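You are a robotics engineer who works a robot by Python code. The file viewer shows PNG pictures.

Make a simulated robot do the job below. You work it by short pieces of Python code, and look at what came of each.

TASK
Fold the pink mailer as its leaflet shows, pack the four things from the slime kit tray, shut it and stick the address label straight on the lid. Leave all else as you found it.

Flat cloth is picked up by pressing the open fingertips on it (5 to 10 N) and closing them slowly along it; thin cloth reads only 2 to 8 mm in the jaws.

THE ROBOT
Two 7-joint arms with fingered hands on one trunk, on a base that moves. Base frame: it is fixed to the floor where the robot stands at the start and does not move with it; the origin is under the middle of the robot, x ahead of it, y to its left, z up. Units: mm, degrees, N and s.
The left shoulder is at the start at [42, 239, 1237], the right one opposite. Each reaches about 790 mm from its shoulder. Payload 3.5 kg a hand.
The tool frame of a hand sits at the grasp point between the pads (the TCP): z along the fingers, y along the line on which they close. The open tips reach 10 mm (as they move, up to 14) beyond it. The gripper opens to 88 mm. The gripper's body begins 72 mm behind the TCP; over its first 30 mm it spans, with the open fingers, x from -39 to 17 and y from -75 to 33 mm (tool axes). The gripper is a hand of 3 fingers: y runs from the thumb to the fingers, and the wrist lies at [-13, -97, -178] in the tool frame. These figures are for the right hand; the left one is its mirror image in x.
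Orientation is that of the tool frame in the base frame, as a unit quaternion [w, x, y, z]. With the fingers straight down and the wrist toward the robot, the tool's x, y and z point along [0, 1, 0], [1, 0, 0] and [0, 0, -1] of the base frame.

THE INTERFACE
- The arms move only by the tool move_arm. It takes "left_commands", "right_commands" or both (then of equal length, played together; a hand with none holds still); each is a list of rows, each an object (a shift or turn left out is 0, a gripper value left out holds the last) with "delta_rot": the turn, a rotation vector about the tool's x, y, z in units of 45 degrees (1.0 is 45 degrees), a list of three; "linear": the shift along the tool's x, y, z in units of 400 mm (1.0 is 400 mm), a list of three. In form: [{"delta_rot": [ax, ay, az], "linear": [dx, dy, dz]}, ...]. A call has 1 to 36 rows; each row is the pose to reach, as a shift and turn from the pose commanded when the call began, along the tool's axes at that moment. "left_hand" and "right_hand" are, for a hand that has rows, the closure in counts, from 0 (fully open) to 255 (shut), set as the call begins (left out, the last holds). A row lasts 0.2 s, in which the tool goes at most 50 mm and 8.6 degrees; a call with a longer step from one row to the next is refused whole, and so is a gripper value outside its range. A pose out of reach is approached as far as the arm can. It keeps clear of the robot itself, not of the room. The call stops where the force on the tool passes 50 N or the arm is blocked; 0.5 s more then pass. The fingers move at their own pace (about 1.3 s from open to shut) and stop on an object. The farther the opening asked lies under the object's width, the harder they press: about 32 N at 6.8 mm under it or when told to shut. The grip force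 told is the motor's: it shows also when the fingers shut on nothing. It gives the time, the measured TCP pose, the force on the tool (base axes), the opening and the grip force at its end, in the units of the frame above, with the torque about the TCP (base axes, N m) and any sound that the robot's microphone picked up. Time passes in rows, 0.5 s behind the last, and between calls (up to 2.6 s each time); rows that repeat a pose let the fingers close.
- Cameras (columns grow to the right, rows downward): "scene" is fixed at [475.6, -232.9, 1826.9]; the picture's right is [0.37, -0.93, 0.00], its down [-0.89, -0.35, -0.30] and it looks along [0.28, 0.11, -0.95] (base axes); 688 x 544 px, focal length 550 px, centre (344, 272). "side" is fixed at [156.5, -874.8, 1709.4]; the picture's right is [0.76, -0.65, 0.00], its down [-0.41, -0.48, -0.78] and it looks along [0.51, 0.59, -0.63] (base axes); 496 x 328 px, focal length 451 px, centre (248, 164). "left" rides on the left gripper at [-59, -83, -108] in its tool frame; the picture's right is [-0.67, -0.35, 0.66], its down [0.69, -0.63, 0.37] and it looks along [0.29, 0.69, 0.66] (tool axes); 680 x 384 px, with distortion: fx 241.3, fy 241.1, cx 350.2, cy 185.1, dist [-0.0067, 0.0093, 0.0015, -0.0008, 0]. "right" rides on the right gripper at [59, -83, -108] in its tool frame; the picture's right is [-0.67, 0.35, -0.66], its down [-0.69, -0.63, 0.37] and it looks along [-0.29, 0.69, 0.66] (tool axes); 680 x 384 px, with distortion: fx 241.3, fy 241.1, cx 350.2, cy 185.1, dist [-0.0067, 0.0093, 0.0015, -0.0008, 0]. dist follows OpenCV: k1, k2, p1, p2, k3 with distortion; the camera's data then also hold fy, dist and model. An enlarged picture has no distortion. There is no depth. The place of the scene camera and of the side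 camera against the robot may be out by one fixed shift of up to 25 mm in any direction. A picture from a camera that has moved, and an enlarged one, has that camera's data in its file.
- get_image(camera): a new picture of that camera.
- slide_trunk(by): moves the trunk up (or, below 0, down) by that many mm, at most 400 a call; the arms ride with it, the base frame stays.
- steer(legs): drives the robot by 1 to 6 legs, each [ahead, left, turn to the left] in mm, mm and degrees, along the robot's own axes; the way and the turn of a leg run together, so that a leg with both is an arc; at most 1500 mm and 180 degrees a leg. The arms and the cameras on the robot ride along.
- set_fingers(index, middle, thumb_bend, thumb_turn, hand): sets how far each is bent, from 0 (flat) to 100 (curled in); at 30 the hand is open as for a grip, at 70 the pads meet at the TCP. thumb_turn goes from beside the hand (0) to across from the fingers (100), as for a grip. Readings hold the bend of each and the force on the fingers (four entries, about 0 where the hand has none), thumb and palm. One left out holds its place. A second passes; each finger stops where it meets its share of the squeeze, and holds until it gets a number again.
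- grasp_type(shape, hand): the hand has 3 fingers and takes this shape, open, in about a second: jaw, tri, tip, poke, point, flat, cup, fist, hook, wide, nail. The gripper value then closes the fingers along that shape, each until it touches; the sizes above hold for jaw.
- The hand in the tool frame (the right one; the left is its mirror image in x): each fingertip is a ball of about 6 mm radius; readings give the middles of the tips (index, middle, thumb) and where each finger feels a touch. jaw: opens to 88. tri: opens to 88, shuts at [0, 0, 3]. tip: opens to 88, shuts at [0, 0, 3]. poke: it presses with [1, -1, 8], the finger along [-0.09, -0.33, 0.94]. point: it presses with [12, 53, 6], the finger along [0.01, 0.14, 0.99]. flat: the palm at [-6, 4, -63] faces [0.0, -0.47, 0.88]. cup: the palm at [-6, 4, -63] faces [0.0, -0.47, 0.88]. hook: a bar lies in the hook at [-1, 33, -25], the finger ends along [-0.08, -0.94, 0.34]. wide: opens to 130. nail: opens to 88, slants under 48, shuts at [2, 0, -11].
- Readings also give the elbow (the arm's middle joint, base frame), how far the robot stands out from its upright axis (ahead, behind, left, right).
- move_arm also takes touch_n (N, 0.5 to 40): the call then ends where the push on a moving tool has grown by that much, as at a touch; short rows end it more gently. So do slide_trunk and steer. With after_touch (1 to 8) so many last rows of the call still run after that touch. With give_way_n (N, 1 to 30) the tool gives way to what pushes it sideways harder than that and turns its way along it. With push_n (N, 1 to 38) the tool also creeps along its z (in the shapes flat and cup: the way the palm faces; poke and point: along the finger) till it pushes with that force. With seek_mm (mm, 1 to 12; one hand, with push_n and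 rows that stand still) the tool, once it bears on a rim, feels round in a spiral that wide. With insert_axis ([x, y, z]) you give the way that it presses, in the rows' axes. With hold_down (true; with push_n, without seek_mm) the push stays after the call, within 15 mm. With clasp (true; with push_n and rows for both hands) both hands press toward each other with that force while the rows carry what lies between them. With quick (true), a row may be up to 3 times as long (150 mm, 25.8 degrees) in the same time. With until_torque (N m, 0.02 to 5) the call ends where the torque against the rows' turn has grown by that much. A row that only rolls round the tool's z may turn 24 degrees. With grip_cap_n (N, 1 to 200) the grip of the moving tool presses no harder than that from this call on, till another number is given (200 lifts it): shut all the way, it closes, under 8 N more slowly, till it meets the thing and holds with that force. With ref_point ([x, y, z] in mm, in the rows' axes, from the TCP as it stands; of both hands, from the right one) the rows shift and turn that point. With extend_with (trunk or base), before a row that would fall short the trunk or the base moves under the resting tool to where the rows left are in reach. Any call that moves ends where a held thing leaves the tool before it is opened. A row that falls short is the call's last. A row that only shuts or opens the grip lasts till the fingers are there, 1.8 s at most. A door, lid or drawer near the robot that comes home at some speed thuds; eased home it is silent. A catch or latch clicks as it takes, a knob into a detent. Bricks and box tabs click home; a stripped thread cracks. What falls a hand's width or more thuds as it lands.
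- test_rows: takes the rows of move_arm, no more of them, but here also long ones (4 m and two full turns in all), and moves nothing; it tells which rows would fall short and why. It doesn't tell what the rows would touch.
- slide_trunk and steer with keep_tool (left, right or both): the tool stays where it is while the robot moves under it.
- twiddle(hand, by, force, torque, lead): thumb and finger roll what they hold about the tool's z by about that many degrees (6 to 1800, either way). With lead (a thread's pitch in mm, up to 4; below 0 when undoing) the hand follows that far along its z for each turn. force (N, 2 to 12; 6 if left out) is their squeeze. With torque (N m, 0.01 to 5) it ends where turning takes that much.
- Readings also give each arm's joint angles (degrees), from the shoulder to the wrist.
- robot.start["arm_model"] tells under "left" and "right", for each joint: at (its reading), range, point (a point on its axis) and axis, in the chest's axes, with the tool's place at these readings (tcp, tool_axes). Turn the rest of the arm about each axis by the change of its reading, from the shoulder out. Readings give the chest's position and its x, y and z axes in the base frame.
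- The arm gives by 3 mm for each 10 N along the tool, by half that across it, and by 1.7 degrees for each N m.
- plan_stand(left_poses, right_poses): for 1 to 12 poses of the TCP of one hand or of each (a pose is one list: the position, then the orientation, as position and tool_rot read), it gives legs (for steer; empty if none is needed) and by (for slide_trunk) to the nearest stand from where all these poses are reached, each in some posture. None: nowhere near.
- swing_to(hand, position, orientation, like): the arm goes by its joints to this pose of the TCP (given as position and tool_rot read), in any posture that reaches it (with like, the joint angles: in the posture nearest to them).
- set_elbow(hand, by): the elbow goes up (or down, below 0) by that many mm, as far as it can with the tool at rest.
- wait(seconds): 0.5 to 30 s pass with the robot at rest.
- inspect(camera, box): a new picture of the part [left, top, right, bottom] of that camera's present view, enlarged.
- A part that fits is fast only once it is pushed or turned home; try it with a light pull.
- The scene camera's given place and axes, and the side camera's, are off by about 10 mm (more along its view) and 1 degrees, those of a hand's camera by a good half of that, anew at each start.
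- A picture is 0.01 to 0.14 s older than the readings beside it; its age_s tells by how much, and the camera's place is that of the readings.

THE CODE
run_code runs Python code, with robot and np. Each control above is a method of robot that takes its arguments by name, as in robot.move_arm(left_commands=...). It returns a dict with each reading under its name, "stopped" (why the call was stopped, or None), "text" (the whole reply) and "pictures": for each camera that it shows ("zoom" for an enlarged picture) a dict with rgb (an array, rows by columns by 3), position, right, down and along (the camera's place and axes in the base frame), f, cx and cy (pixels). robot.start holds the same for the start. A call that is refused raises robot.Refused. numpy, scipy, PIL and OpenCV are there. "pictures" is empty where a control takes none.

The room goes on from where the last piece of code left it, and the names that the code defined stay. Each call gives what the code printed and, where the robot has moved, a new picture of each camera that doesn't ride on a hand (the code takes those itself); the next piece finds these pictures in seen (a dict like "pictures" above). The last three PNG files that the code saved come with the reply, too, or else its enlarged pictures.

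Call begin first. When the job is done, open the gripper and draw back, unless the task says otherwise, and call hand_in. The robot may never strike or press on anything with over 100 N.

Request:
begin()

```text
The code runs in /workdir/runs/start0.
time: 0.0
left_position: [523.0, 202.2, 1074.8]
left_tool_rot: [-0.001, 0.707, 0.707, -0.001]
left_contact_force: [-0.2, 0.3, 0.7]
left_torque: [0.0, -0.02, -0.05]
left_gripper_width: 87.6
left_gripper_force: 0.1
left_shape: jaw
left_bend: [30.0, 30.0, 30.0, 97.0]
left_finger forces: [0.0, 0.1, 0.0, 0.0, 0.1, 0.0]
left_fingertips: [[-4.6, 48.8, 2.3], [9.2, 49.7, 2.5], [-0.2, -49.9, 0.7]]
left_joint angles: [45.1, -1.3, 12.2, 110.4, 53.2, -147.5, 57.4]
left_elbow: [254.0, 205.9, 1021.3]
right_position: [419.9, -152.6, 981.8]
right_tool_rot: [-0.001, 0.707, 0.707, -0.001]
right_contact_force: [0.2, -0.2, -0.2]
right_torque: [0.0, 0.01, 0.02]
right_gripper_width: 87.4
right_gripper_force: 0.1
right_shape: jaw
right_bend: [30.0, 30.0, 30.0, 97.0]
right_finger forces: [0.0, 0.1, 0.1, 0.0, 0.0, 0.0]
right_fingertips: [[4.7, 48.9, 2.5], [-9.1, 49.5, 3.0], [0.1, -50.2, 1.2]]
right_joint angles: [17.9, -8.5, -5.8, 128.8, 36.5, -134.3, 52.7]
right_elbow: [128.7, -186.8, 952.1]
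trunk travel left (down, up): [-309.0, 146.0]
robot x, y, heading: [-2.5, 0.5, 0.1]
stands out: [587.0, 230.0, 307.0, 305.0]
chest position: [-9.0, -0.0, 1234.1]
chest axes: [[0.9982, 0.0, -0.0603], [0.0, 1.0, -0.0002], [0.0603, 0.0002, 0.9982]]
at 0 s; pictures: scene, side
```

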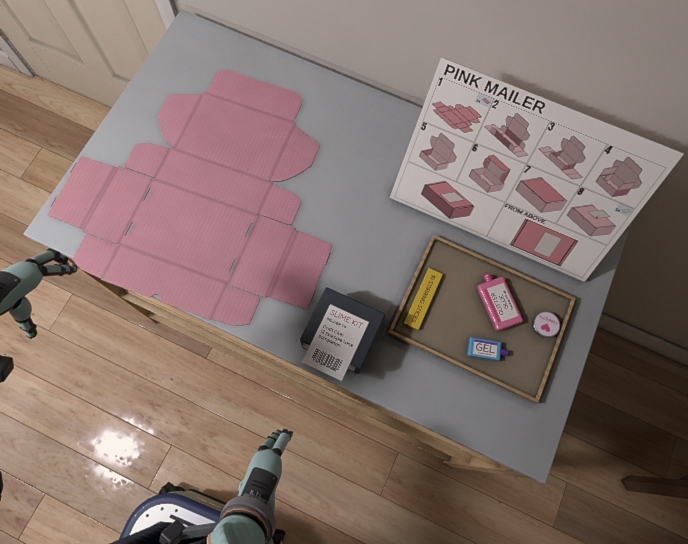

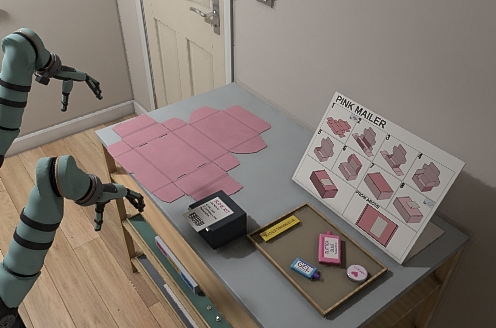

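```python
from PIL import Image
import cv2
def save(p,name,scale=1):
    im=Image.fromarray(np.asarray(p['rgb']).astype(np.uint8))
    if scale!=1: im=im.resize((int(im.width*scale),int(im.height*scale)),Image.LANCZOS)
    im.save(name)
r=robot.inspect(camera='scene',box=[390,50,688,285])
z=r['pictures']['zoom']; print(z['rgb'].shape, {k:v for k,v in z.items() if k!='rgb'})
save(z,'a.png')
r=robot.inspect(camera='scene',box=[415,70,545,175]); save(r['pictures']['zoom'],'b.png')
r=robot.inspect(camera='scene',box=[530,110,670,215]); save(r['pictures']['zoom'],'c.png')
print(robot.start.keys())
print(robot.start['arm_model'])
```

```text
(544, 688, 3) {'position': array([ 475.6, -232.9, 1826.9]), 'right': array([ 0.3691, -0.9294,  0.    ]), 'down': array([-0.8867, -0.3522, -0.2995]), 'along': array([ 0.2784,  0.1106, -0.9541]), 'f': 1270.3, 'cx': -106.2, 'cy': 513.3, 'age_s': 0.108}
dict_keys(['stopped', 'text', 'time', 'left_position', 'left_tool_rot', 'left_contact_force', 'left_torque', 'left_gripper_width', 'left_gripper_force', 'left_shape', 'left_bend', 'left_finger forces', 'left_fingertips', 'left_joint angles', 'left_elbow', 'right_position', 'right_tool_rot', 'right_contact_force', 'right_torque', 'right_gripper_width', 'right_gripper_force', 'right_shape', 'right_bend', 'right_finger forces', 'right_fingertips', 'right_joint angles', 'right_elbow', 'trunk travel left (down, up)', 'robot x, y, heading', 'stands out', 'chest position', 'chest axes', 'pictures', 'arm_model'])
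{'left': {'at': [45.15, -1.29, 12.2, 110.4, 53.19, -147.46, 57.42], 'range': [[-66.0, 170.0], [-23.0, 147.0], [-147.0, 147.0], [2.0, 144.0], [-164.0, 164.0], [-164.0, 164.0], [-172.0, 172.0]], 'point': [[37.2, 172.8, 1.1], [51.3, 238.5, 6.8], [112.2, 229.0, -59.3], [275.5, 206.9, -193.9], [342.7, 207.4, -125.4], [431.0, 214.7, 47.6], [466.7, 214.7, 5.8]], 'axis': [[0.0007, -0.9553, -0.2957], [0.7038, -0.2096, 0.6788], [-0.674, 0.1051, 0.7312], [-0.0707, -0.9945, 0.0777], [-0.4544, -0.0372, -0.89], [-0.8796, -0.4664, -0.0934], [-0.6493, -0.0003, 0.7606]], 'slides': [False, False, False, False, False, False, False], 'tcp': [538.5, 202.0, -124.0], 'tool_axes': [[-0.0002, 1.0, 0.0002], [0.9982, 0.0002, 0.0608], [0.0608, 0.0002, -0.9982]]}, 'right': {'at': [17.85, -8.48, -5.77, 128.78, 36.51, -134.27, 52.66], 'range': [[-66.0, 170.0], [-23.0, 147.0], [-147.0, 147.0], [2.0, 144.0], [-164.0, 164.0], [-164.0, 164.0], [-172.0, 172.0]], 'point': [[37.2, -173.2, 1.1], [43.3, -240.3, 2.0], [68.4, -225.8, -83.6], [154.1, -186.5, -274.3], [227.8, -175.2, -214.0], [335.3, -166.1, -52.3], [371.0, -166.1, -94.1]], 'axis': [[-0.0006, -0.9554, 0.2954], [-0.9512, -0.0906, -0.295], [0.2784, 0.1605, -0.947], [0.228, -0.9688, -0.0971], [0.5529, 0.0467, 0.8319], [0.8482, -0.5254, 0.067], [0.6497, -0.0001, -0.7602]], 'slides': [False, False, False, False, False, False, False], 'tcp': [442.9, -153.5, -223.9], 'tool_axes': [[0.0003, 1.0, 0.0001], [0.9981, -0.0003, 0.0613], [0.0613, 0.0001, -0.9981]]}}
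at 0 s; pictures: a.png, b.png, c.png
```

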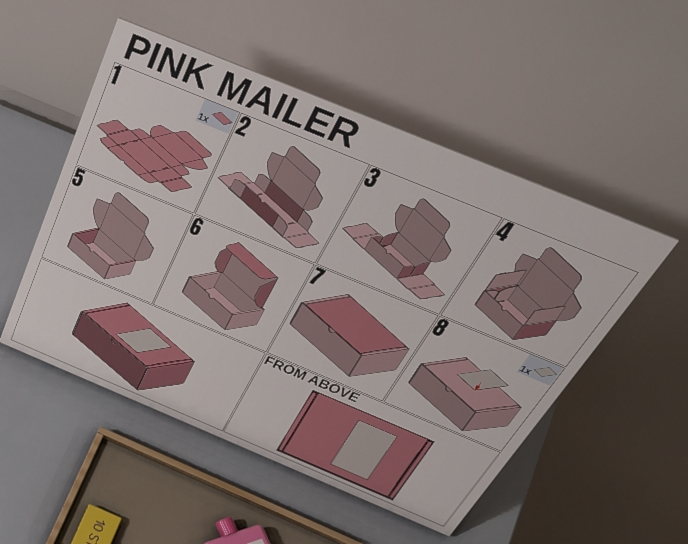

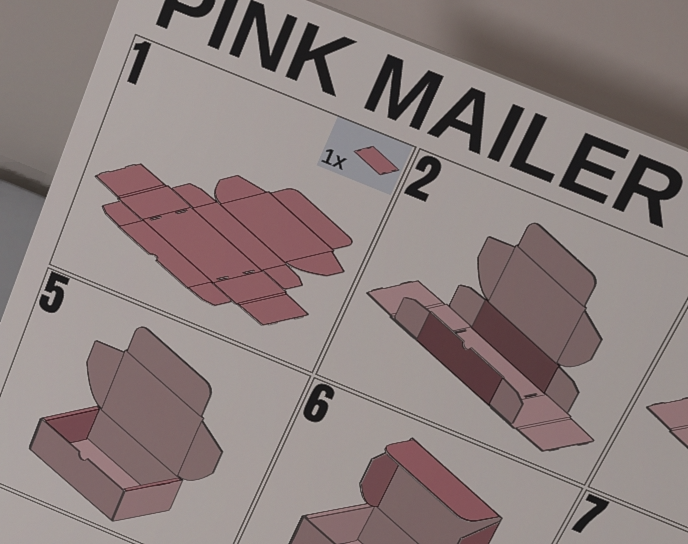

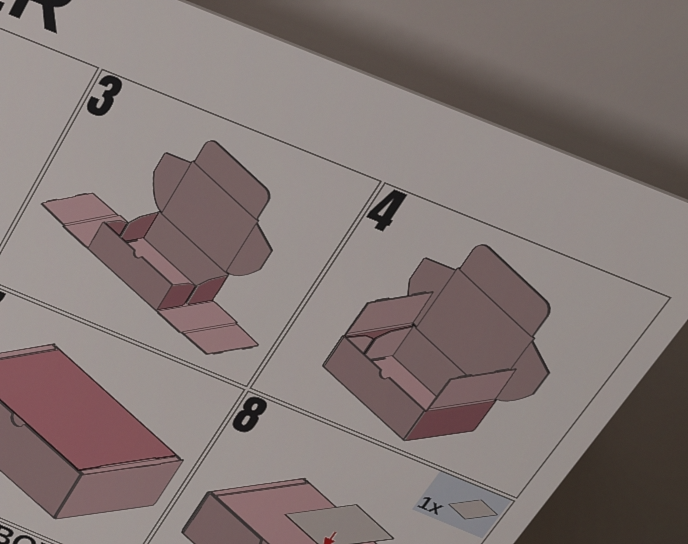

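```python
r=robot.inspect(camera='scene',box=[405,120,525,225]); save(r['pictures']['zoom'],'a.png')
r=robot.inspect(camera='scene',box=[505,160,635,270]); save(r['pictures']['zoom'],'b.png')
r=robot.inspect(camera='scene',box=[30,55,350,335]); save(r['pictures']['zoom'],'c.png',1.5)
```

```text
at 0 s; pictures: a.png, b.png, c.png
```

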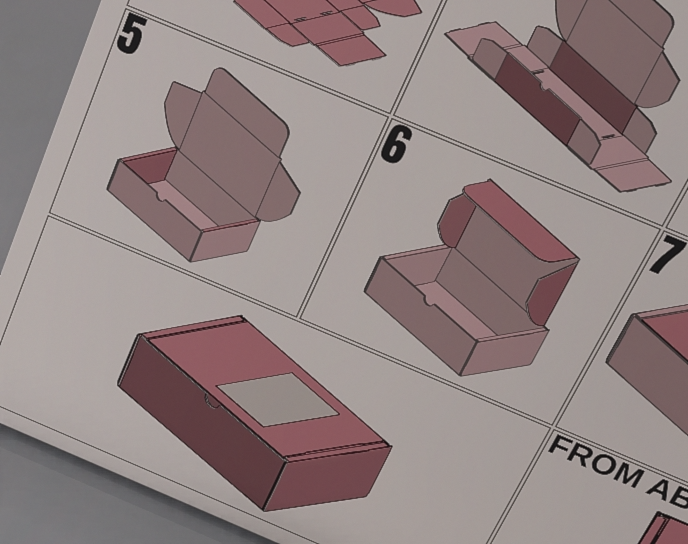

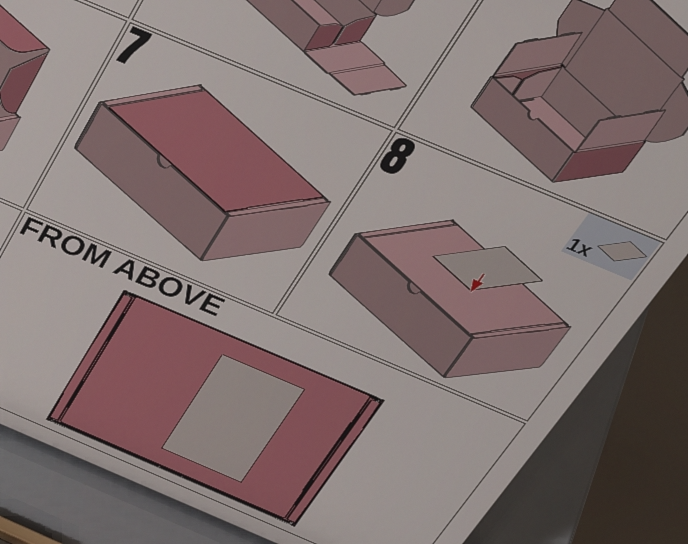

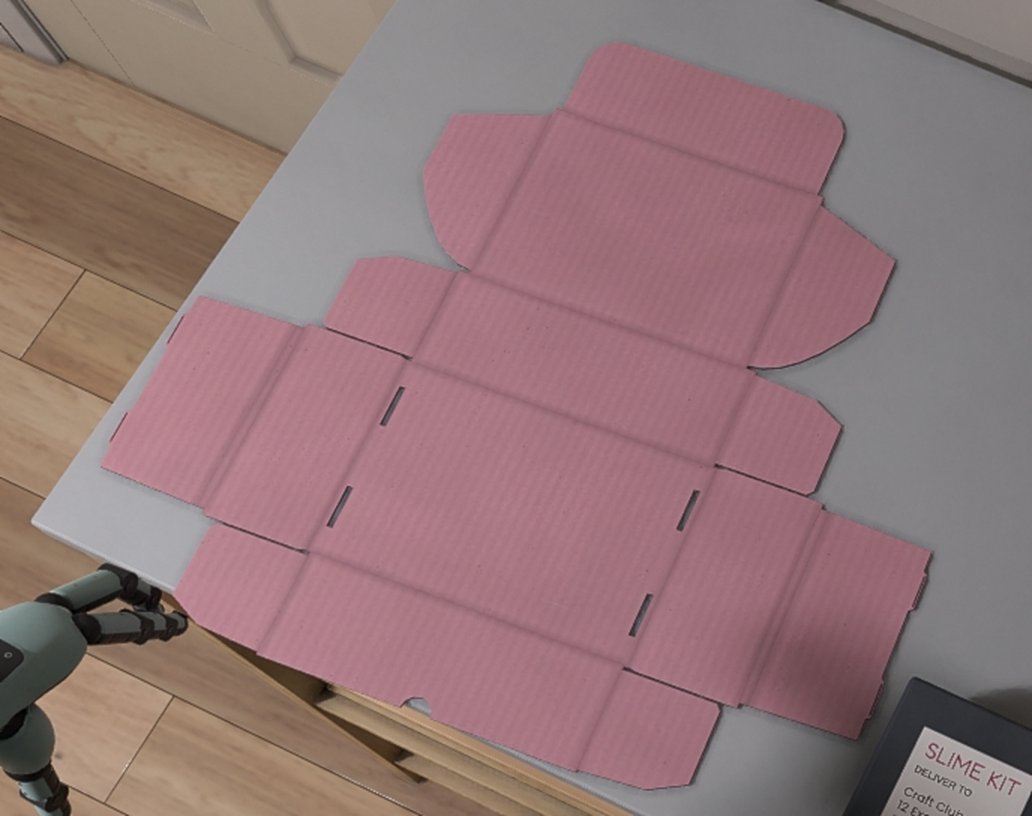

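```python
r=robot.inspect(camera='scene',box=[380,230,590,410]); save(r['pictures']['zoom'],'a.png')
r=robot.inspect(camera='scene',box=[285,280,405,390]); save(r['pictures']['zoom'],'b.png')
r=robot.inspect(camera='side',box=[85,90,295,260]); save(r['pictures']['zoom'],'c.png',2)
```

```text
at 0 s; pictures: a.png, b.png, c.png
```

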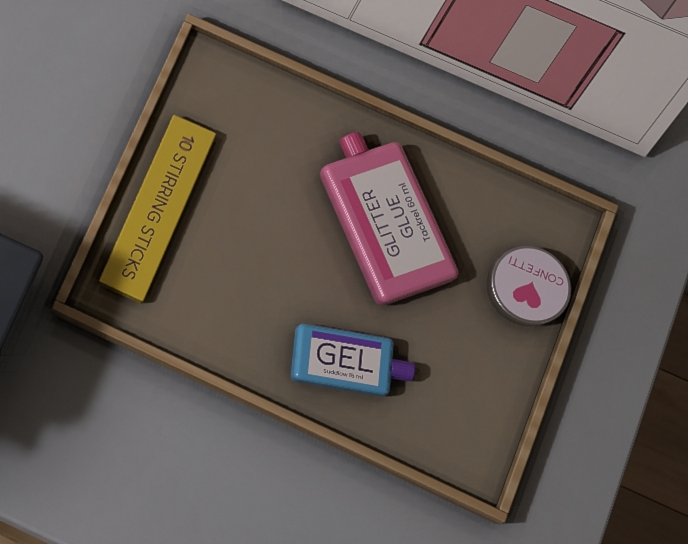

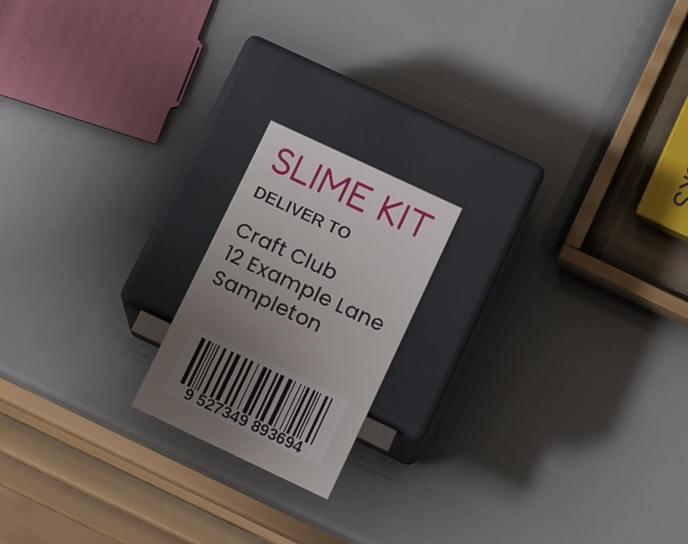

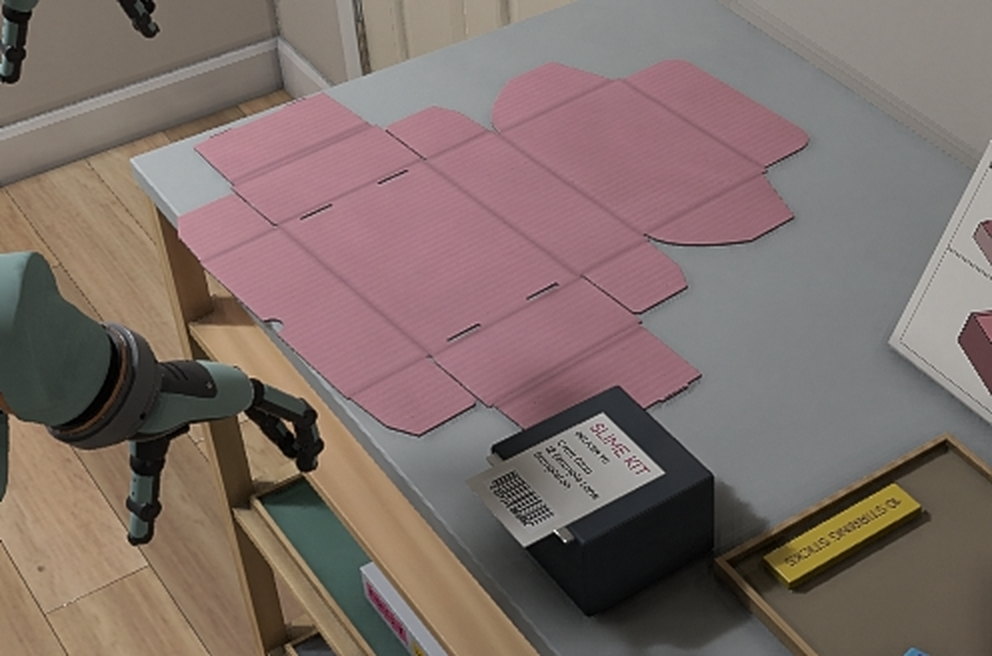

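```python
def ray(p,u,v):
    d=np.array(p['along'])+np.array(p['right'])*(u-p['cx'])/p['f']+np.array(p['down'])*(v-p['cy'])/p.get('fy',p['f'])
    return np.array(p['position'],float),d/np.linalg.norm(d)
def hit(p,u,v,z):
    o,d=ray(p,u,v); return o+d*(z-o[2])/d[2]
def tri(*obs):
    A=np.zeros((3,3));b=np.zeros(3);rs=[]
    for p,u,v in obs:
        o,d=ray(p,u,v);M=np.eye(3)-np.outer(d,d);A+=M;b+=M@o;rs.append((o,M))
    x=np.linalg.solve(A,b); return x,[float(np.linalg.norm(M@(x-o))) for o,M in rs]
def proj(p,X):
    d=np.array(X,float)-np.array(p['position']);z=d@np.array(p['along'])
    return np.array([p['cx']+p['f']*(d@np.array(p['right']))/z,p['cy']+p.get('fy',p['f'])*(d@np.array(p['down']))/z])
np.set_printoptions(precision=1,suppress=True,linewidth=150)
S0=robot.inspect(camera='scene',box=[30,55,350,335])['pictures']['zoom']
D0=robot.inspect(camera='side',box=[85,90,295,260])['pictures']['zoom']
pairs={'slotLb':((393,406),(393,177)),'slotLf':((339,507),(316,211)),'slotRb':((688,511),(543,291)),'slotRf':((641,615),(464,332)),'tablecorner':((33,521),(131,158)),'wingR':((896,260),(795,217)),'wingL':((454,114),(551,63)),'flapLf':((101,467),(195,147)),'flapLb':((199,296),(324,94)),'flapRb':((932,551),(701,376))}
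for k,(a,b) in pairs.items():
    print(k,tri((S0,a[0]/1.5,a[1]/1.5),(D0,b[0]/2,b[1]/2)))
print(robot.start['pictures'].keys())
```

```text
slotLb (array([793.3, 341.3, 762.1]), [0.11270051231718768, 0.11270051231723385])
slotLf (array([708.8, 338.6, 764.4]), [0.7157575499290553, 0.7157575499290628])
slotRb (array([796.2, 105.6, 767.7]), [0.10437523130688472, 0.10437523130687103])
slotRf (array([713.2, 103.2, 768.9]), [0.10995982610007418, 0.1099598261002651])
tablecorner (array([621.3, 540.1, 756.8]), [2.03433188617479, 2.0343318861748045])
wingR (array([1037.5,   46.6,  764. ]), [1.085201778181215, 1.0852017781816572])
wingL (array([1034.3,  418.3,  755. ]), [0.8767868206718494, 0.8767868206718903])
flapLf (array([675.8, 515.7, 757.9]), [2.461108626993721, 2.4611086269937945])
flapLb (array([823.9, 523.8, 752.8]), [1.214620190491149, 1.214620190491309])
flapRb (array([831.1, -65.8, 766.5]), [1.290372339338238, 1.290372339338122])
dict_keys(['scene', 'right', 'left', 'side'])
at 0 s; pictures: 011_zoom.png, 012_zoom.png
```

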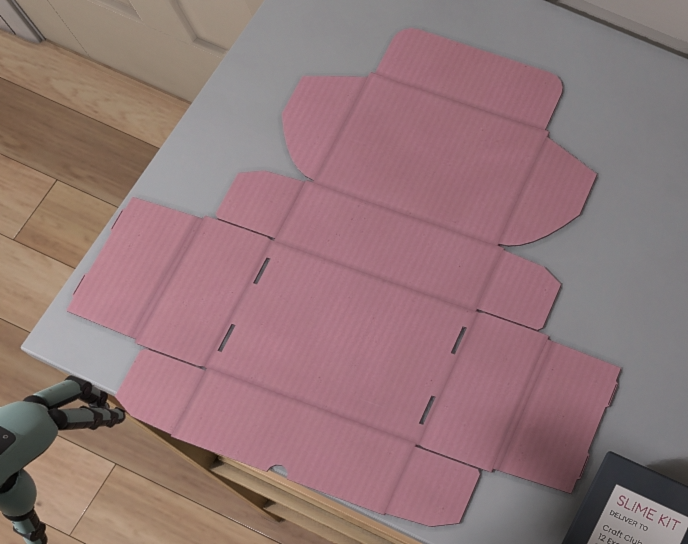

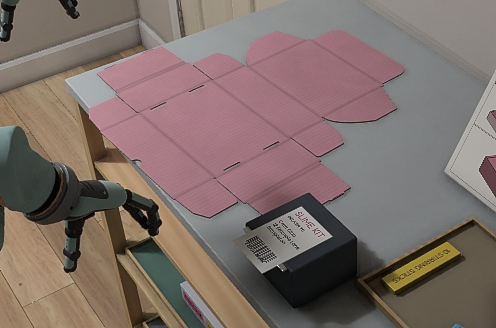

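```python
def ortho(p,z,xr,yr,s=1.5,grid=50,name=None):
    # image: up = +x, right = -y
    H=int((xr[1]-xr[0])*s);W=int((yr[1]-yr[0])*s)
    xs=xr[1]-(np.arange(H)+.5)/s; ys=yr[1]-(np.arange(W)+.5)/s
    X,Y=np.meshgrid(xs,ys,indexing='ij')
    d=np.stack([X,Y,np.full_like(X,z)],-1)-np.array(p['position'])
    zz=d@np.array(p['along']);a=(d@np.array(p['right']))/zz;b=(d@np.array(p['down']))/zz
    if p.get('dist') is not None:
        k1,k2,p1,p2,k3=p['dist'];r2=a*a+b*b;k=1+k1*r2+k2*r2*r2
        a,b=a*k+2*p1*a*b+p2*(r2+2*a*a),b*k+p1*(r2+2*b*b)+2*p2*a*b
    u=p['cx']+p['f']*a;v=p['cy']+p.get('fy',p['f'])*b
    u[zz<=0]=-10
    im=cv2.remap(np.ascontiguousarray(p['rgb']).astype(np.uint8),(u-.5).astype(np.float32),(v-.5).astype(np.float32),cv2.INTER_CUBIC)
    if grid:
        ov=im.copy()
        for x in range(int(np.ceil(xr[0]/grid)*grid),int(xr[1])+1,grid):
            r=int((xr[1]-x)*s);cv2.line(ov,(0,r),(W,r),(0,255,255),1);cv2.putText(im,str(x),(2,r-2),0,.4,(255,255,0),1);cv2.putText(ov,str(x),(2,r-2),0,.4,(255,255,0),1)
        for y in range(int(np.ceil(yr[0]/grid)*grid),int(yr[1])+1,grid):
            c=int((yr[1]-y)*s);cv2.line(ov,(c,0),(c,H),(0,255,255),1);cv2.putText(im,str(y),(c+2,12),0,.4,(255,255,0),1);cv2.putText(ov,str(y),(c+2,12),0,.4,(255,255,0),1)
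        im=cv2.addWeighted(im,.7,ov,.3,0)
    if name: Image.fromarray(im).save(name)
    return im
ortho(S0,763,(560,1200),(-120,580),1.6,50,'a.png')
F0=robot.get_image(camera='scene')['pictures']['scene']
ortho(F0,763,(540,1250),(-700,600),1,100,'b.png')
Image.fromarray(np.vstack([robot.start['pictures']['left']['rgb'],robot.start['pictures']['right']['rgb']]).astype(np.uint8)).save('c.png')
print({k:v for k,v in robot.start['pictures']['left'].items() if k!='rgb'})
```

```text
{'position': array([ 439.8,  143.6, 1183.3]), 'right': array([-0.3, -0.7, -0.7]), 'down': array([-0.6,  0.7, -0.4]), 'along': array([ 0.7,  0.3, -0.7]), 'f': 241.3, 'cx': 350.2, 'cy': 185.1, 'fy': 241.1, 'dist': array([-0.,  0.,  0., -0.,  0.]), 'model': 'radial', 'age_s': 0.111}
at 0 s; pictures: a.png, b.png, c.png
```

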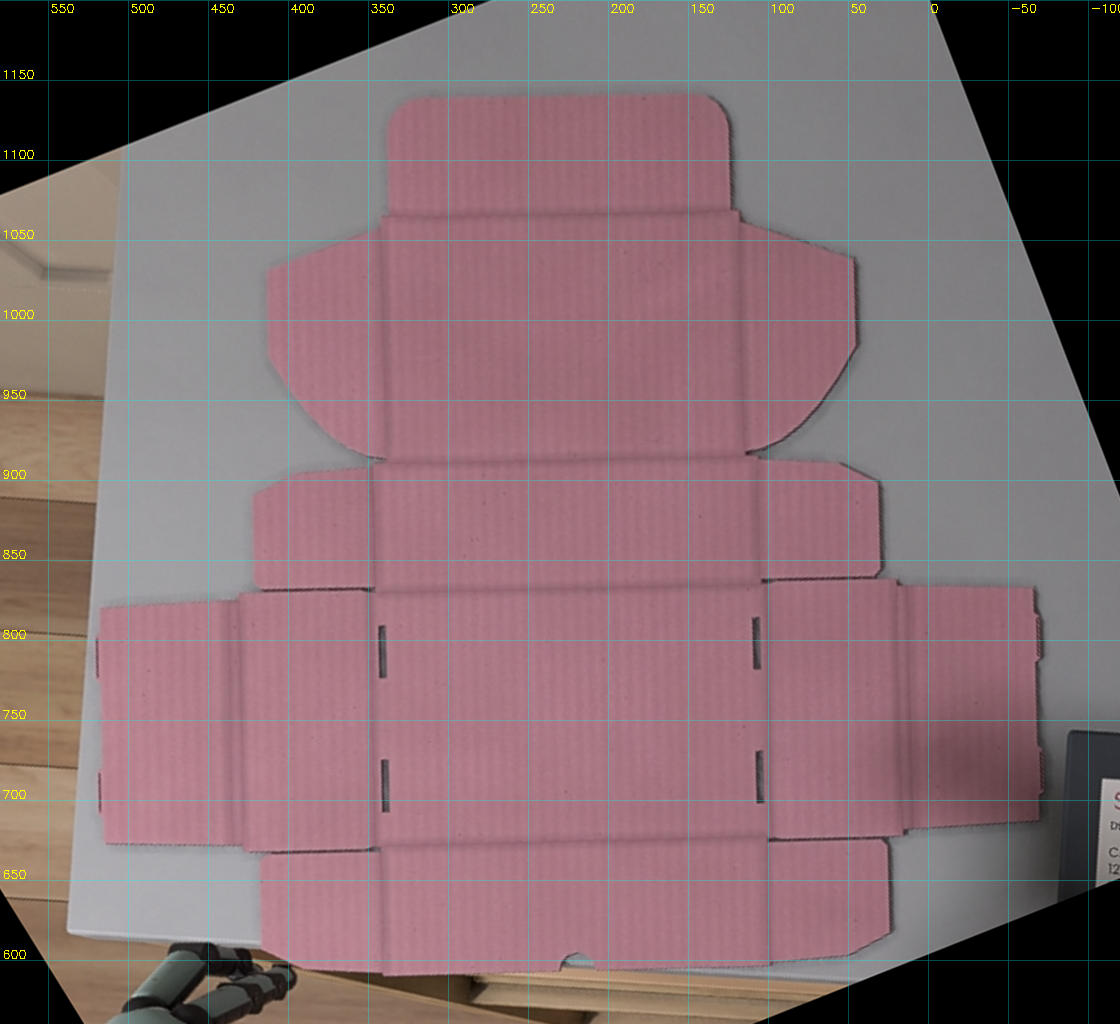

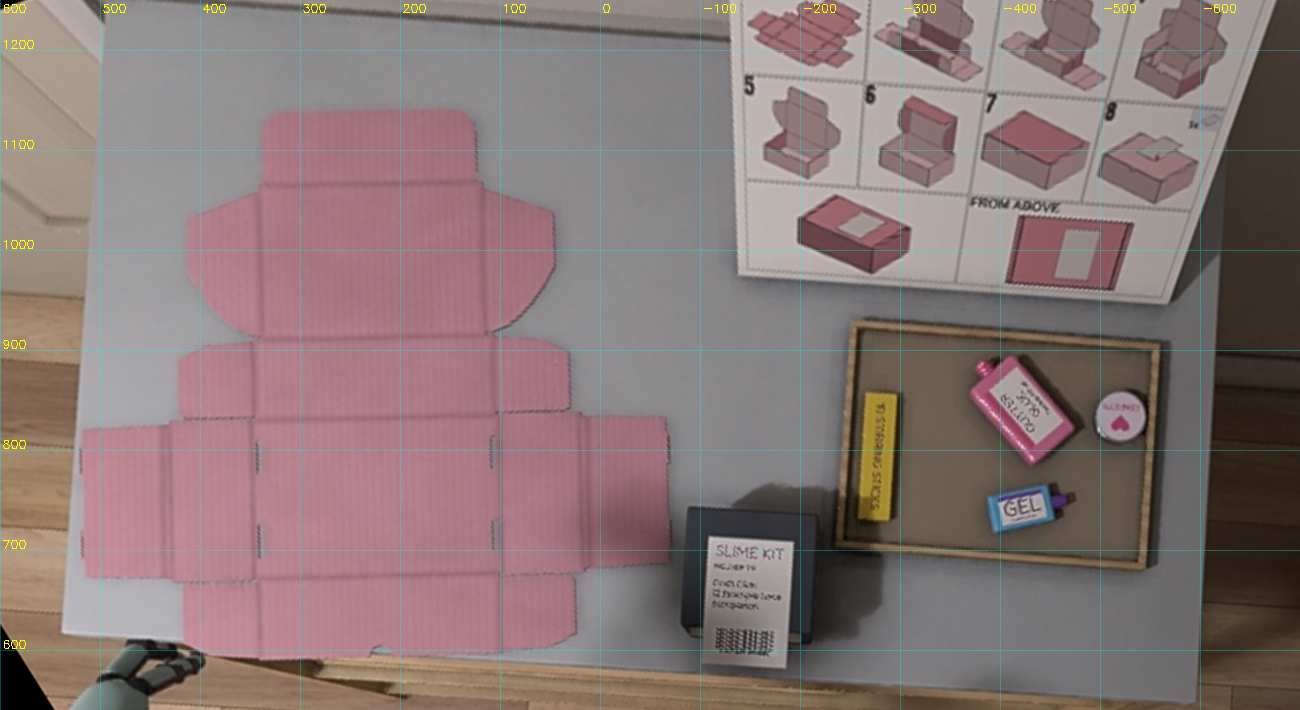

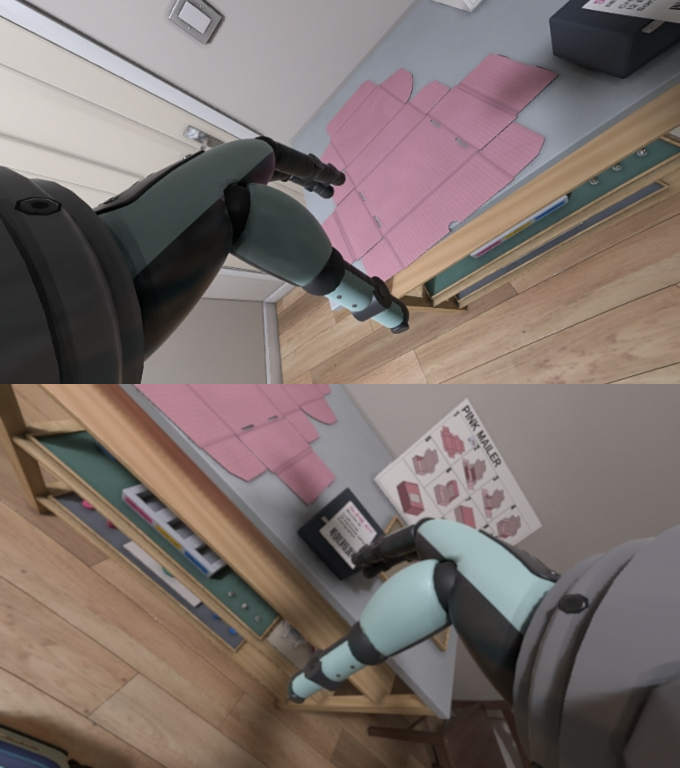

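```python
import datetime
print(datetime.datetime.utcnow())
from scipy.spatial.transform import Rotation as Rot, Slerp
def q2R(q): return Rot.from_quat([q[1],q[2],q[3],q[0]]).as_matrix()
def R2q(R):
    q=Rot.from_matrix(R).as_quat(); return [float(q[3]),float(q[0]),float(q[1]),float(q[2])]
def rx(a): return Rot.from_euler('x',a,degrees=True).as_matrix()
def ry(a): return Rot.from_euler('y',a,degrees=True).as_matrix()
def rz(a): return Rot.from_euler('z',a,degrees=True).as_matrix()
RD=np.array([[0,1,0],[1,0,0],[0,0,-1.]])
A=lambda *a: np.array(a,float)
ST={'r':robot.start}
CMD={}
def meas(h): r=ST['r']; return np.array(r[h+'_position'],float),q2R(r[h+'_tool_rot'])
def sync(h=None):
    for k in ([h] if h else ['left','right']): CMD[k]=meas(k)
sync()
def upd(r):
    ST['r']=r; return r
def tips(h):
    p,R=meas(h); return np.array([p+R@np.array(t) for t in ST['r'][h+'_fingertips']])
def rep(hs=('left','right')):
    r=ST['r']
    if isinstance(hs,str): hs=[hs]
    if r.get('stopped'): print('STOPPED:',r['stopped'])
    for l in r['text'].split('\n'):
        if 'sound' in l.lower() or 'heard' in l.lower() or 'click' in l.lower(): print('SOUND:',l)
    for h in hs:
        p,R=meas(h)
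        print(h,'p',p,'err',p-CMD[h][0],'rerr %.1f'%np.degrees(Rot.from_matrix(R.T@CMD[h][1]).magnitude()),'F',np.array(r[h+'_contact_force']),'w',r[h+'_gripper_width'],'ff',r[h+'_finger forces'])
for sh in ['poke','point','flat','hook','nail','tip','jaw']:
    r=upd(robot.grasp_type(shape=sh,hand='right'))
    print(sh,r['right_bend'],r['right_fingertips'])
    globals()['im_'+sh]=robot.inspect(camera='side',box=[70,165,175,245])['pictures']['zoom']['rgb']
print(r['text'])
Image.fromarray(np.vstack([np.hstack([im_poke,im_point]),np.hstack([im_flat,im_hook]),np.hstack([im_nail,im_jaw])]).astype(np.uint8)).save('a.png')
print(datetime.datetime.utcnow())
```

```text
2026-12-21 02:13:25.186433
poke [66.0, 91.0, 100.0, 92.0] [[2.2, 5.3, 4.3], [-7.3, -2.2, -36.6], [9.6, 1.1, -30.5]]
point [27.0, 96.0, 96.0, 61.0] [[11.9, 54.6, -0.9], [-7.9, -7.3, -44.5], [16.0, 27.6, -23.5]]
flat [3.0, 7.0, 33.0, 8.0] [[10.1, 78.0, -17.7], [-8.1, 81.5, -9.6], [34.8, 46.4, -39.9]]
hook [58.0, 51.0, 34.0, 11.0] [[6.4, 28.9, -14.0], [-8.5, 31.2, -8.0], [42.3, 41.5, -35.5]]
nail [31.0, 91.0, 32.0, 94.0] [[0.0, 49.1, 3.1], [-8.5, -2.0, -37.9], [5.7, -46.5, 3.1]]
tip [30.0, 93.0, 30.0, 97.0] [[1.7, 49.0, 2.2], [-7.4, -2.7, -40.0], [-0.1, -50.5, 0.9]]
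jaw [32.0, 36.0, 30.0, 97.0] [[4.0, 45.9, 2.7], [-9.8, 43.9, 3.7], [-0.1, -50.5, 0.9]]
time: 7.8
left_position: [523.4, 202.0, 1075.2]
left_tool_rot: [-0.001, 0.707, 0.707, -0.001]
left_contact_force: [-0.2, -0.2, 0.2]
left_torque: [0.0, -0.01, -0.01]
left_gripper_width: 87.6
left_gripper_force: 0.0
left_shape: jaw
left_bend: [30.0, 30.0, 30.0, 97.0]
left_finger forces: [0.0, 0.1, 0.0, 0.0, 0.0, 0.0]
left_fingertips: [[-4.6, 48.8, 2.3], [9.2, 49.7, 2.5], [-0.2, -49.9, 0.7]]
left_joint angles: [45.3, -1.3, 12.3, 110.3, 53.2, -147.6, 57.5]
left_elbow: [255.5, 207.1, 1021.2]
right_position: [420.1, -152.8, 981.3]
right_tool_rot: [-0.001, 0.707, 0.707, -0.001]
right_contact_force: [-0.5, -0.5, -0.7]
right_torque: [0.05, 0.01, 0.01]
right_gripper_width: 84.6
right_gripper_force: 0.0
right_shape: jaw
right_bend: [32.0, 36.0, 30.0, 97.0]
right_finger forces: [0.0, 0.1, 0.1, 0.0, 0.1, 0.0]
right_fingertips: [[4.0, 45.9, 2.7], [-9.8, 43.9, 3.7], [-0.1, -50.5, 0.9]]
right_joint angles: [17.8, -8.4, -5.7, 128.7, 36.5, -134.2, 52.6]
right_elbow: [128.1, -186.8, 949.3]
trunk travel left (down, up): [-309.0, 146.0]
robot x, y, heading: [-2.5, 0.5, 0.1]
stands out: [587.0, 230.0, 307.0, 305.0]
chest position: [-9.0, -0.0, 1234.1]
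chest axes: [[0.9982, 0.0, -0.0603], [0.0, 1.0, -0.0001], [0.0603, 0.0001, 0.9982]]
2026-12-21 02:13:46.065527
at 8 s; pictures: scene, side, a.png
```

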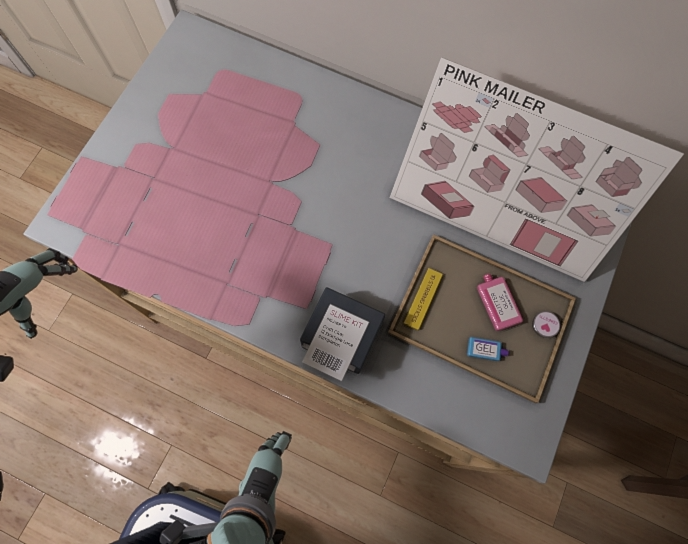

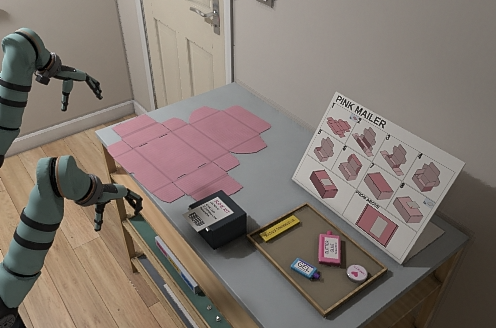

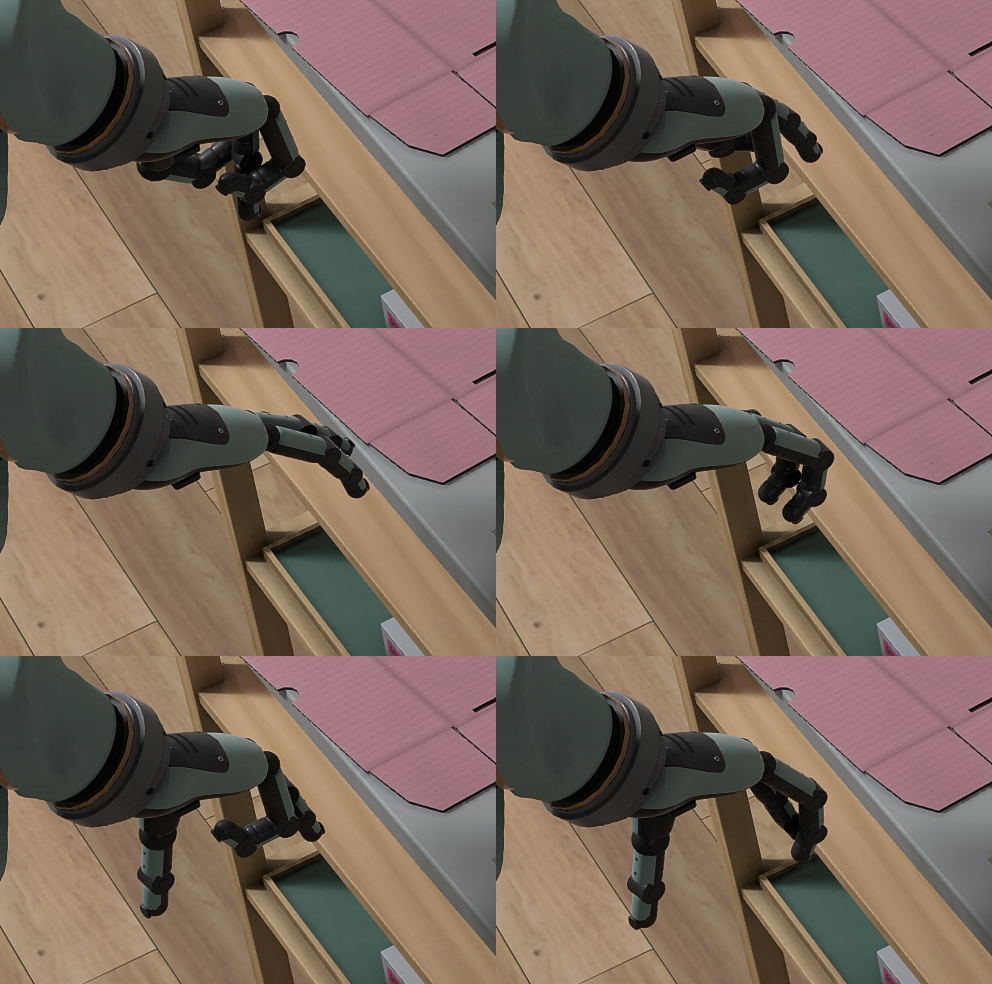

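```python
for z in (150,250,350): print(z,hit(F0,175,484,z),hit(F0,165,486,z),hit(F0,125,525,z))
KIN={}
for b in (0,15,30,45,60,70,85,100):
    r=upd(robot.set_fingers(hand='right',index=b,middle=b,thumb_bend=0,thumb_turn=100))
    print('f',b,r['right_bend'],r['right_fingertips'])
r=upd(robot.set_fingers(hand='right',index=10,middle=10,thumb_bend=0,thumb_turn=100))
r=upd(robot.wait(seconds=1))
for b in (15,30,45,60,70,85,100):
    r=upd(robot.set_fingers(hand='right',thumb_bend=b))
    print('t',b,r['right_bend'],r['right_fingertips'][2])
for b,t in ((100,50),(100,0),(50,0),(0,0),(0,50),(30,97)):
    r=upd(robot.set_fingers(hand='right',thumb_bend=b,thumb_turn=t))
    print('t',b,t,r['right_bend'],r['right_fingertips'][2])
r=upd(robot.grasp_type(shape='jaw',hand='right'))
```

```text
150 [198.7 175.3 150. ] [183.4 199.4 150. ] [ 51.3 256.4 150. ]
250 [215.2 151.  250. ] [200.8 173.6 250. ] [ 76.6 227.2 250. ]
350 [231.7 126.6 350. ] [218.2 147.8 350. ] [101.9 198.  350. ]
f 0 [1.0, 0.0, 6.0, 94.0] [[10.0, 78.8, -18.2], [-8.8, 89.0, -16.0], [2.7, -64.6, -4.4]]
f 15 [15.0, 15.0, 6.0, 94.0] [[7.4, 67.1, -7.0], [-9.0, 71.7, -2.2], [2.7, -64.6, -4.4]]
f 30 [30.0, 30.0, 5.0, 94.0] [[5.2, 50.0, 2.4], [-9.9, 49.7, 3.7], [2.7, -64.6, -4.4]]
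f 45 [45.0, 45.0, 5.0, 94.0] [[4.2, 34.3, 3.8], [-9.4, 33.2, 3.6], [2.7, -64.6, -4.4]]
f 60 [60.0, 59.0, 4.0, 94.0] [[4.7, 16.9, 3.7], [-9.1, 18.9, 4.2], [2.7, -64.6, -4.4]]
f 70 [68.0, 70.0, 4.0, 94.0] [[4.7, 6.0, 3.8], [-9.3, 6.1, 3.6], [1.7, -64.6, -5.5]]
f 85 [80.0, 85.0, 4.0, 94.0] [[4.1, -11.5, -11.9], [-7.6, -10.6, -21.7], [1.7, -64.6, -5.5]]
f 100 [93.0, 100.0, 3.0, 94.0] [[3.0, -13.4, -38.0], [-8.0, -5.8, -47.8], [1.7, -64.6, -5.5]]
t 15 [10.0, 10.0, 17.0, 100.0] [-0.2, -60.6, -4.6]
t 30 [10.0, 10.0, 31.0, 98.0] [-0.1, -49.9, 1.6]
t 45 [10.0, 10.0, 10.0, 100.0] [-1.0, -41.2, 1.7]
t 60 [10.0, 10.0, 33.0, 100.0] [-1.7, -26.1, 4.3]
t 70 [10.0, 10.0, 83.0, 100.0] [-0.8, -13.0, 5.1]
t 85 [10.0, 10.0, 96.0, 86.0] [4.0, 11.5, -6.4]
t 100 [10.0, 10.0, 99.0, 45.0] [23.1, 25.3, -18.4]
t 100 50 [10.0, 10.0, 100.0, 22.0] [29.2, 31.9, -35.8]
t 100 0 [10.0, 10.0, 100.0, 6.0] [33.5, 36.9, -43.8]
t 50 0 [10.0, 10.0, 41.0, 11.0] [82.9, -3.2, -59.5]
t 0 0 [10.0, 10.0, 16.0, 0.0] [90.8, -34.1, -74.1]
t 0 50 [10.0, 10.0, 17.0, 40.0] [68.3, -53.3, -28.7]
t 30 97 [10.0, 10.0, 31.0, 92.0] [8.5, -50.7, 1.0]
at 35 s; pictures: scene, side
```

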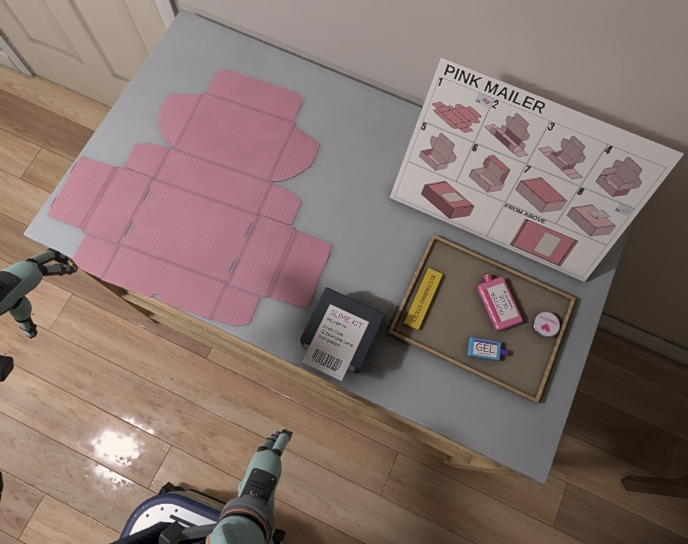

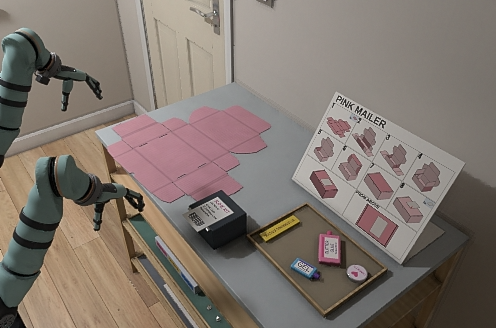

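```python
def interp(a,b,t):
    rv=Rot.from_matrix(a[1].T@b[1]).as_rotvec()
    return (a[0]+(b[0]-a[0])*t, a[1]@Rot.from_rotvec(rv*t).as_matrix())
def mkrows(base,poses):
    p0,R0=base
    return [{'linear':[float(x) for x in R0.T@(p-p0)/400],'delta_rot':[float(x) for x in np.degrees(Rot.from_matrix(R0.T@R).as_rotvec())/45]} for p,R in poses]
def norm_wp(h,W):
    if W is None: return None
    if isinstance(W,(tuple,np.ndarray)): W=[W]
    out=[];Rl=CMD[h][1]
    for w in W:
        if isinstance(w,tuple): Rl=w[1]; out.append((np.array(w[0],float),Rl))
        else: out.append((np.array(w,float),Rl))
    return out
def dense(Ws,v,w):
    n=max(len(x) for x in Ws.values());out={h:[] for h in Ws};cur={h:CMD[h] for h in Ws}
    for i in range(n):
        tg={h:Ws[h][min(i,len(Ws[h])-1)] for h in Ws}
        k=1
        for h in Ws:
            k=max(k,int(np.ceil(np.linalg.norm(tg[h][0]-cur[h][0])/v-1e-6)),int(np.ceil(np.degrees(Rot.from_matrix(cur[h][1].T@tg[h][1]).magnitude())/w-1e-6)))
        for h in Ws:
            out[h]+=[interp(cur[h],tg[h],(j+1)/k) for j in range(k)]
        cur=tg
    return out
def go(L=None,R=None,v=30,w=7,lh=None,rh=None,hold=0,keep=False,quiet=False,chunk=36,**kw):
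    Ws={}
    for h,W in (('left',L),('right',R)):
        if W is not None:
            Ws[h]=norm_wp(h,W)
            if not keep and np.linalg.norm(ST['r'][h+'_contact_force'])<2.0: sync(h)
    D=dense(Ws,v,w)
    for h in D: D[h]+=[D[h][-1]]*hold
    n=len(next(iter(D.values())))
    for s in range(0,n,chunk):
        a=dict(kw)
        for h in D:
            a[h+'_commands']=mkrows(CMD[h],D[h][s:s+chunk])
        if lh is not None and 'left' in D: a['left_hand']=int(lh)
        if rh is not None and 'right' in D: a['right_hand']=int(rh)
        r=upd(robot.move_arm(**a))
        for h in D: CMD[h]=D[h][s:s+chunk][-1]
        extra=[l for l in r['text'].split('\n') if not any(l.startswith(x) for x in ('left_','right_','time','trunk','robot x','stands','chest'))]
        if extra: print('TXT:',extra)
        if r['stopped'] or 'push_n' in kw:
            if not quiet: rep(list(D))
            for h in D: sync(h)
            if r['stopped']: return r
    if not quiet and 'push_n' not in kw: rep(list(D))
    return r
def test(L=None,R=None):
    a={}
    for h,W in (('left',L),('right',R)):
        if W is not None: a[h+'_commands']=mkrows(CMD[h],norm_wp(h,W))
    r=robot.test_rows(**a); print(r['text']); return r
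def pic(c): return robot.get_image(camera=c)['pictures'][c]
def zoom(c,box): return robot.inspect(camera=c,box=[int(x) for x in box])['pictures']['zoom']
r=upd(robot.steer(legs=[[0,225,0],[270,0,0]])); sync(); print(r['text'])
```

```text
time: 38.2
left_position: [799.8, 416.4, 1073.4]
left_tool_rot: [-0.002, 0.709, 0.705, -0.001]
left_contact_force: [-0.4, -0.7, -0.5]
left_torque: [-0.03, 0.01, 0.0]
left_gripper_width: 87.6
left_gripper_force: 0.0
left_shape: jaw
left_bend: [30.0, 30.0, 30.0, 97.0]
left_finger forces: [0.0, 0.1, 0.0, 0.0, 0.0, 0.0]
left_fingertips: [[-4.6, 48.8, 2.3], [9.2, 49.7, 2.5], [-0.2, -49.9, 0.7]]
left_joint angles: [45.2, -1.3, 12.2, 110.3, 53.2, -147.5, 57.4]
left_elbow: [529.3, 422.4, 1023.1]
right_position: [695.5, 60.9, 981.8]
right_tool_rot: [-0.001, 0.709, 0.706, 0.0]
right_contact_force: [-0.4, 0.6, -0.3]
right_torque: [0.02, -0.01, 0.0]
right_gripper_width: 82.5
right_gripper_force: 0.1
right_shape: jaw
right_bend: [31.0, 30.0, 28.0, 97.0]
right_finger forces: [0.1, 0.0, 0.0, 0.0, 0.0, 0.1]
right_fingertips: [[5.5, 48.1, 2.8], [-8.5, 49.9, 2.5], [1.5, -51.4, 0.7]]
right_joint angles: [18.0, -8.9, -5.5, 129.0, 36.6, -134.9, 52.6]
right_elbow: [400.4, 30.5, 949.9]
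trunk travel left (down, up): [-309.0, 146.0]
robot x, y, heading: [271.1, 217.0, -0.1]
stands out: [589.0, 252.0, 307.0, 306.0]
chest position: [266.1, 216.2, 1233.9]
chest axes: [[0.9981, -0.0046, -0.0619], [0.0046, 1.0, -0.0002], [0.0619, -0.0001, 0.9981]]
at 38 s; pictures: scene, side
```

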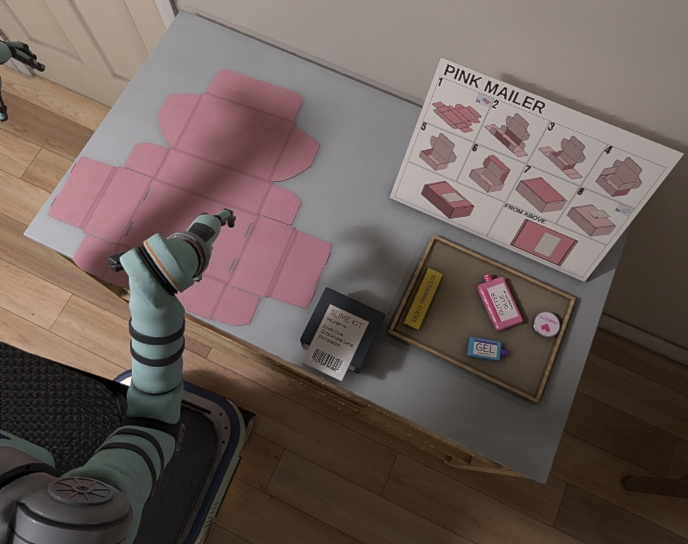

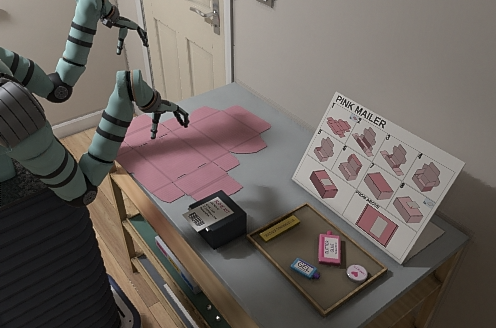

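```python
r=upd(robot.slide_trunk(by=-70)); sync(); print(r['chest position'],r['chest axes'],r['stands out'])
upd(robot.grasp_type(shape='poke',hand='right'))
upd(robot.grasp_type(shape='poke',hand='left'))
go(R=[(A(890,-60,900),RD),(A(890,-60,800),RD)])
go(R=A(890,-60,745),v=2,touch_n=2)
print(tips('right'),ST['r']['right_fingertips'],ST['r']['right_joint angles'])
print(ST['r']['text'])
```

```text
[285.0, 217.7, 1162.6] [[0.9919, -0.0046, -0.1266], [0.0046, 1.0, -0.0003], [0.1266, -0.0003, 0.992]] [587.0, 253.0, 337.0, 349.0]
TXT: ["right joints allow a turn about the tool's z of: [100.0, -70.0]"]
right p [889.8 -63.2 799.6] err [-0.2 -3.2 -0.4] rerr 0.4 F [ 0.  -0.4 -0.1] w 0.0 ff [0.0, 0.0, 0.0, 0.1, 0.0, 0.0]
TXT: ["right joints allow a turn about the tool's z of: [90.0, -70.0]", "stopped in row 7 (right hand): the force on the tool changed by as much as was asked; the commanded pose now lies on the row's line, as far along as the tool got"]
STOPPED: stopped in row 7 (right hand): the force on the tool changed by as much as was asked; the commanded pose now lies on the row's line, as far along as the tool got
right p [889.2 -60.9 788.2] err [-0.8 -0.9 43.2] rerr 0.3 F [ 0.1 -0.8  0.5] w 0.0 ff [0.1, 0.0, 0.0, 0.1, 0.0, 0.1]
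[[889.1 -58.3 784.6]
 [886.1 -69.8 827.7]
 [885.5 -55.8 822. ]] [[2.6, -0.1, 3.6], [-8.8, -3.2, -39.5], [5.2, -3.8, -33.8]] [37.6, 26.7, -11.4, 75.7, 43.6, -76.4, 36.9]
time: 47.6
left_position: [798.6, 416.2, 1004.0]
left_tool_rot: [-0.003, 0.709, 0.705, 0.0]
left_contact_force: [-0.8, -0.9, 0.4]
left_torque: [0.03, 0.02, -0.01]
left_gripper_width: 0.0
left_gripper_force: 0.0
left_shape: poke
left_bend: [71.0, 93.0, 100.0, 100.0]
left_finger forces: [0.0, 0.0, 0.0, 0.0, 0.0, 0.0]
left_fingertips: [[-2.0, -0.8, 2.0], [8.2, -3.1, -39.2], [-4.4, -2.5, -33.9]]
left_joint angles: [45.6, 14.2, 1.3, 115.4, 76.3, -155.1, 81.3]
left_elbow: [548.8, 493.4, 950.6]
right_position: [889.2, -60.9, 788.2]
right_tool_rot: [-0.002, 0.706, 0.709, 0.0]
right_contact_force: [0.1, -0.8, 0.5]
right_torque: [0.0, 0.01, 0.01]
right_gripper_width: 0.0
right_gripper_force: 0.1
right_shape: poke
right_bend: [71.0, 93.0, 100.0, 100.0]
right_finger forces: [0.1, 0.0, 0.0, 0.1, 0.0, 0.1]
right_fingertips: [[2.6, -0.1, 3.6], [-8.8, -3.2, -39.5], [5.2, -3.8, -33.8]]
right_joint angles: [37.6, 26.7, -11.4, 75.7, 43.6, -76.4, 36.9]
right_elbow: [508.9, -128.2, 939.3]
right joints allow a turn about the tool's z of: [90.0, -70.0]
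trunk travel left (down, up): [-239.0, 216.0]
robot x, y, heading: [270.9, 217.0, -0.1]
stands out: [653.0, 253.0, 337.0, 416.0]
chest position: [285.5, 215.5, 1163.1]
chest axes: [[0.9919, -0.0045, -0.1271], [0.0046, 1.0, 0.0003], [0.1271, -0.0009, 0.9919]]
stopped in row 7 (right hand): the force on the tool changed by as much as was asked; the commanded pose now lies on the row's line, as far along as the tool got
at 48 s; pictures: scene, side
```

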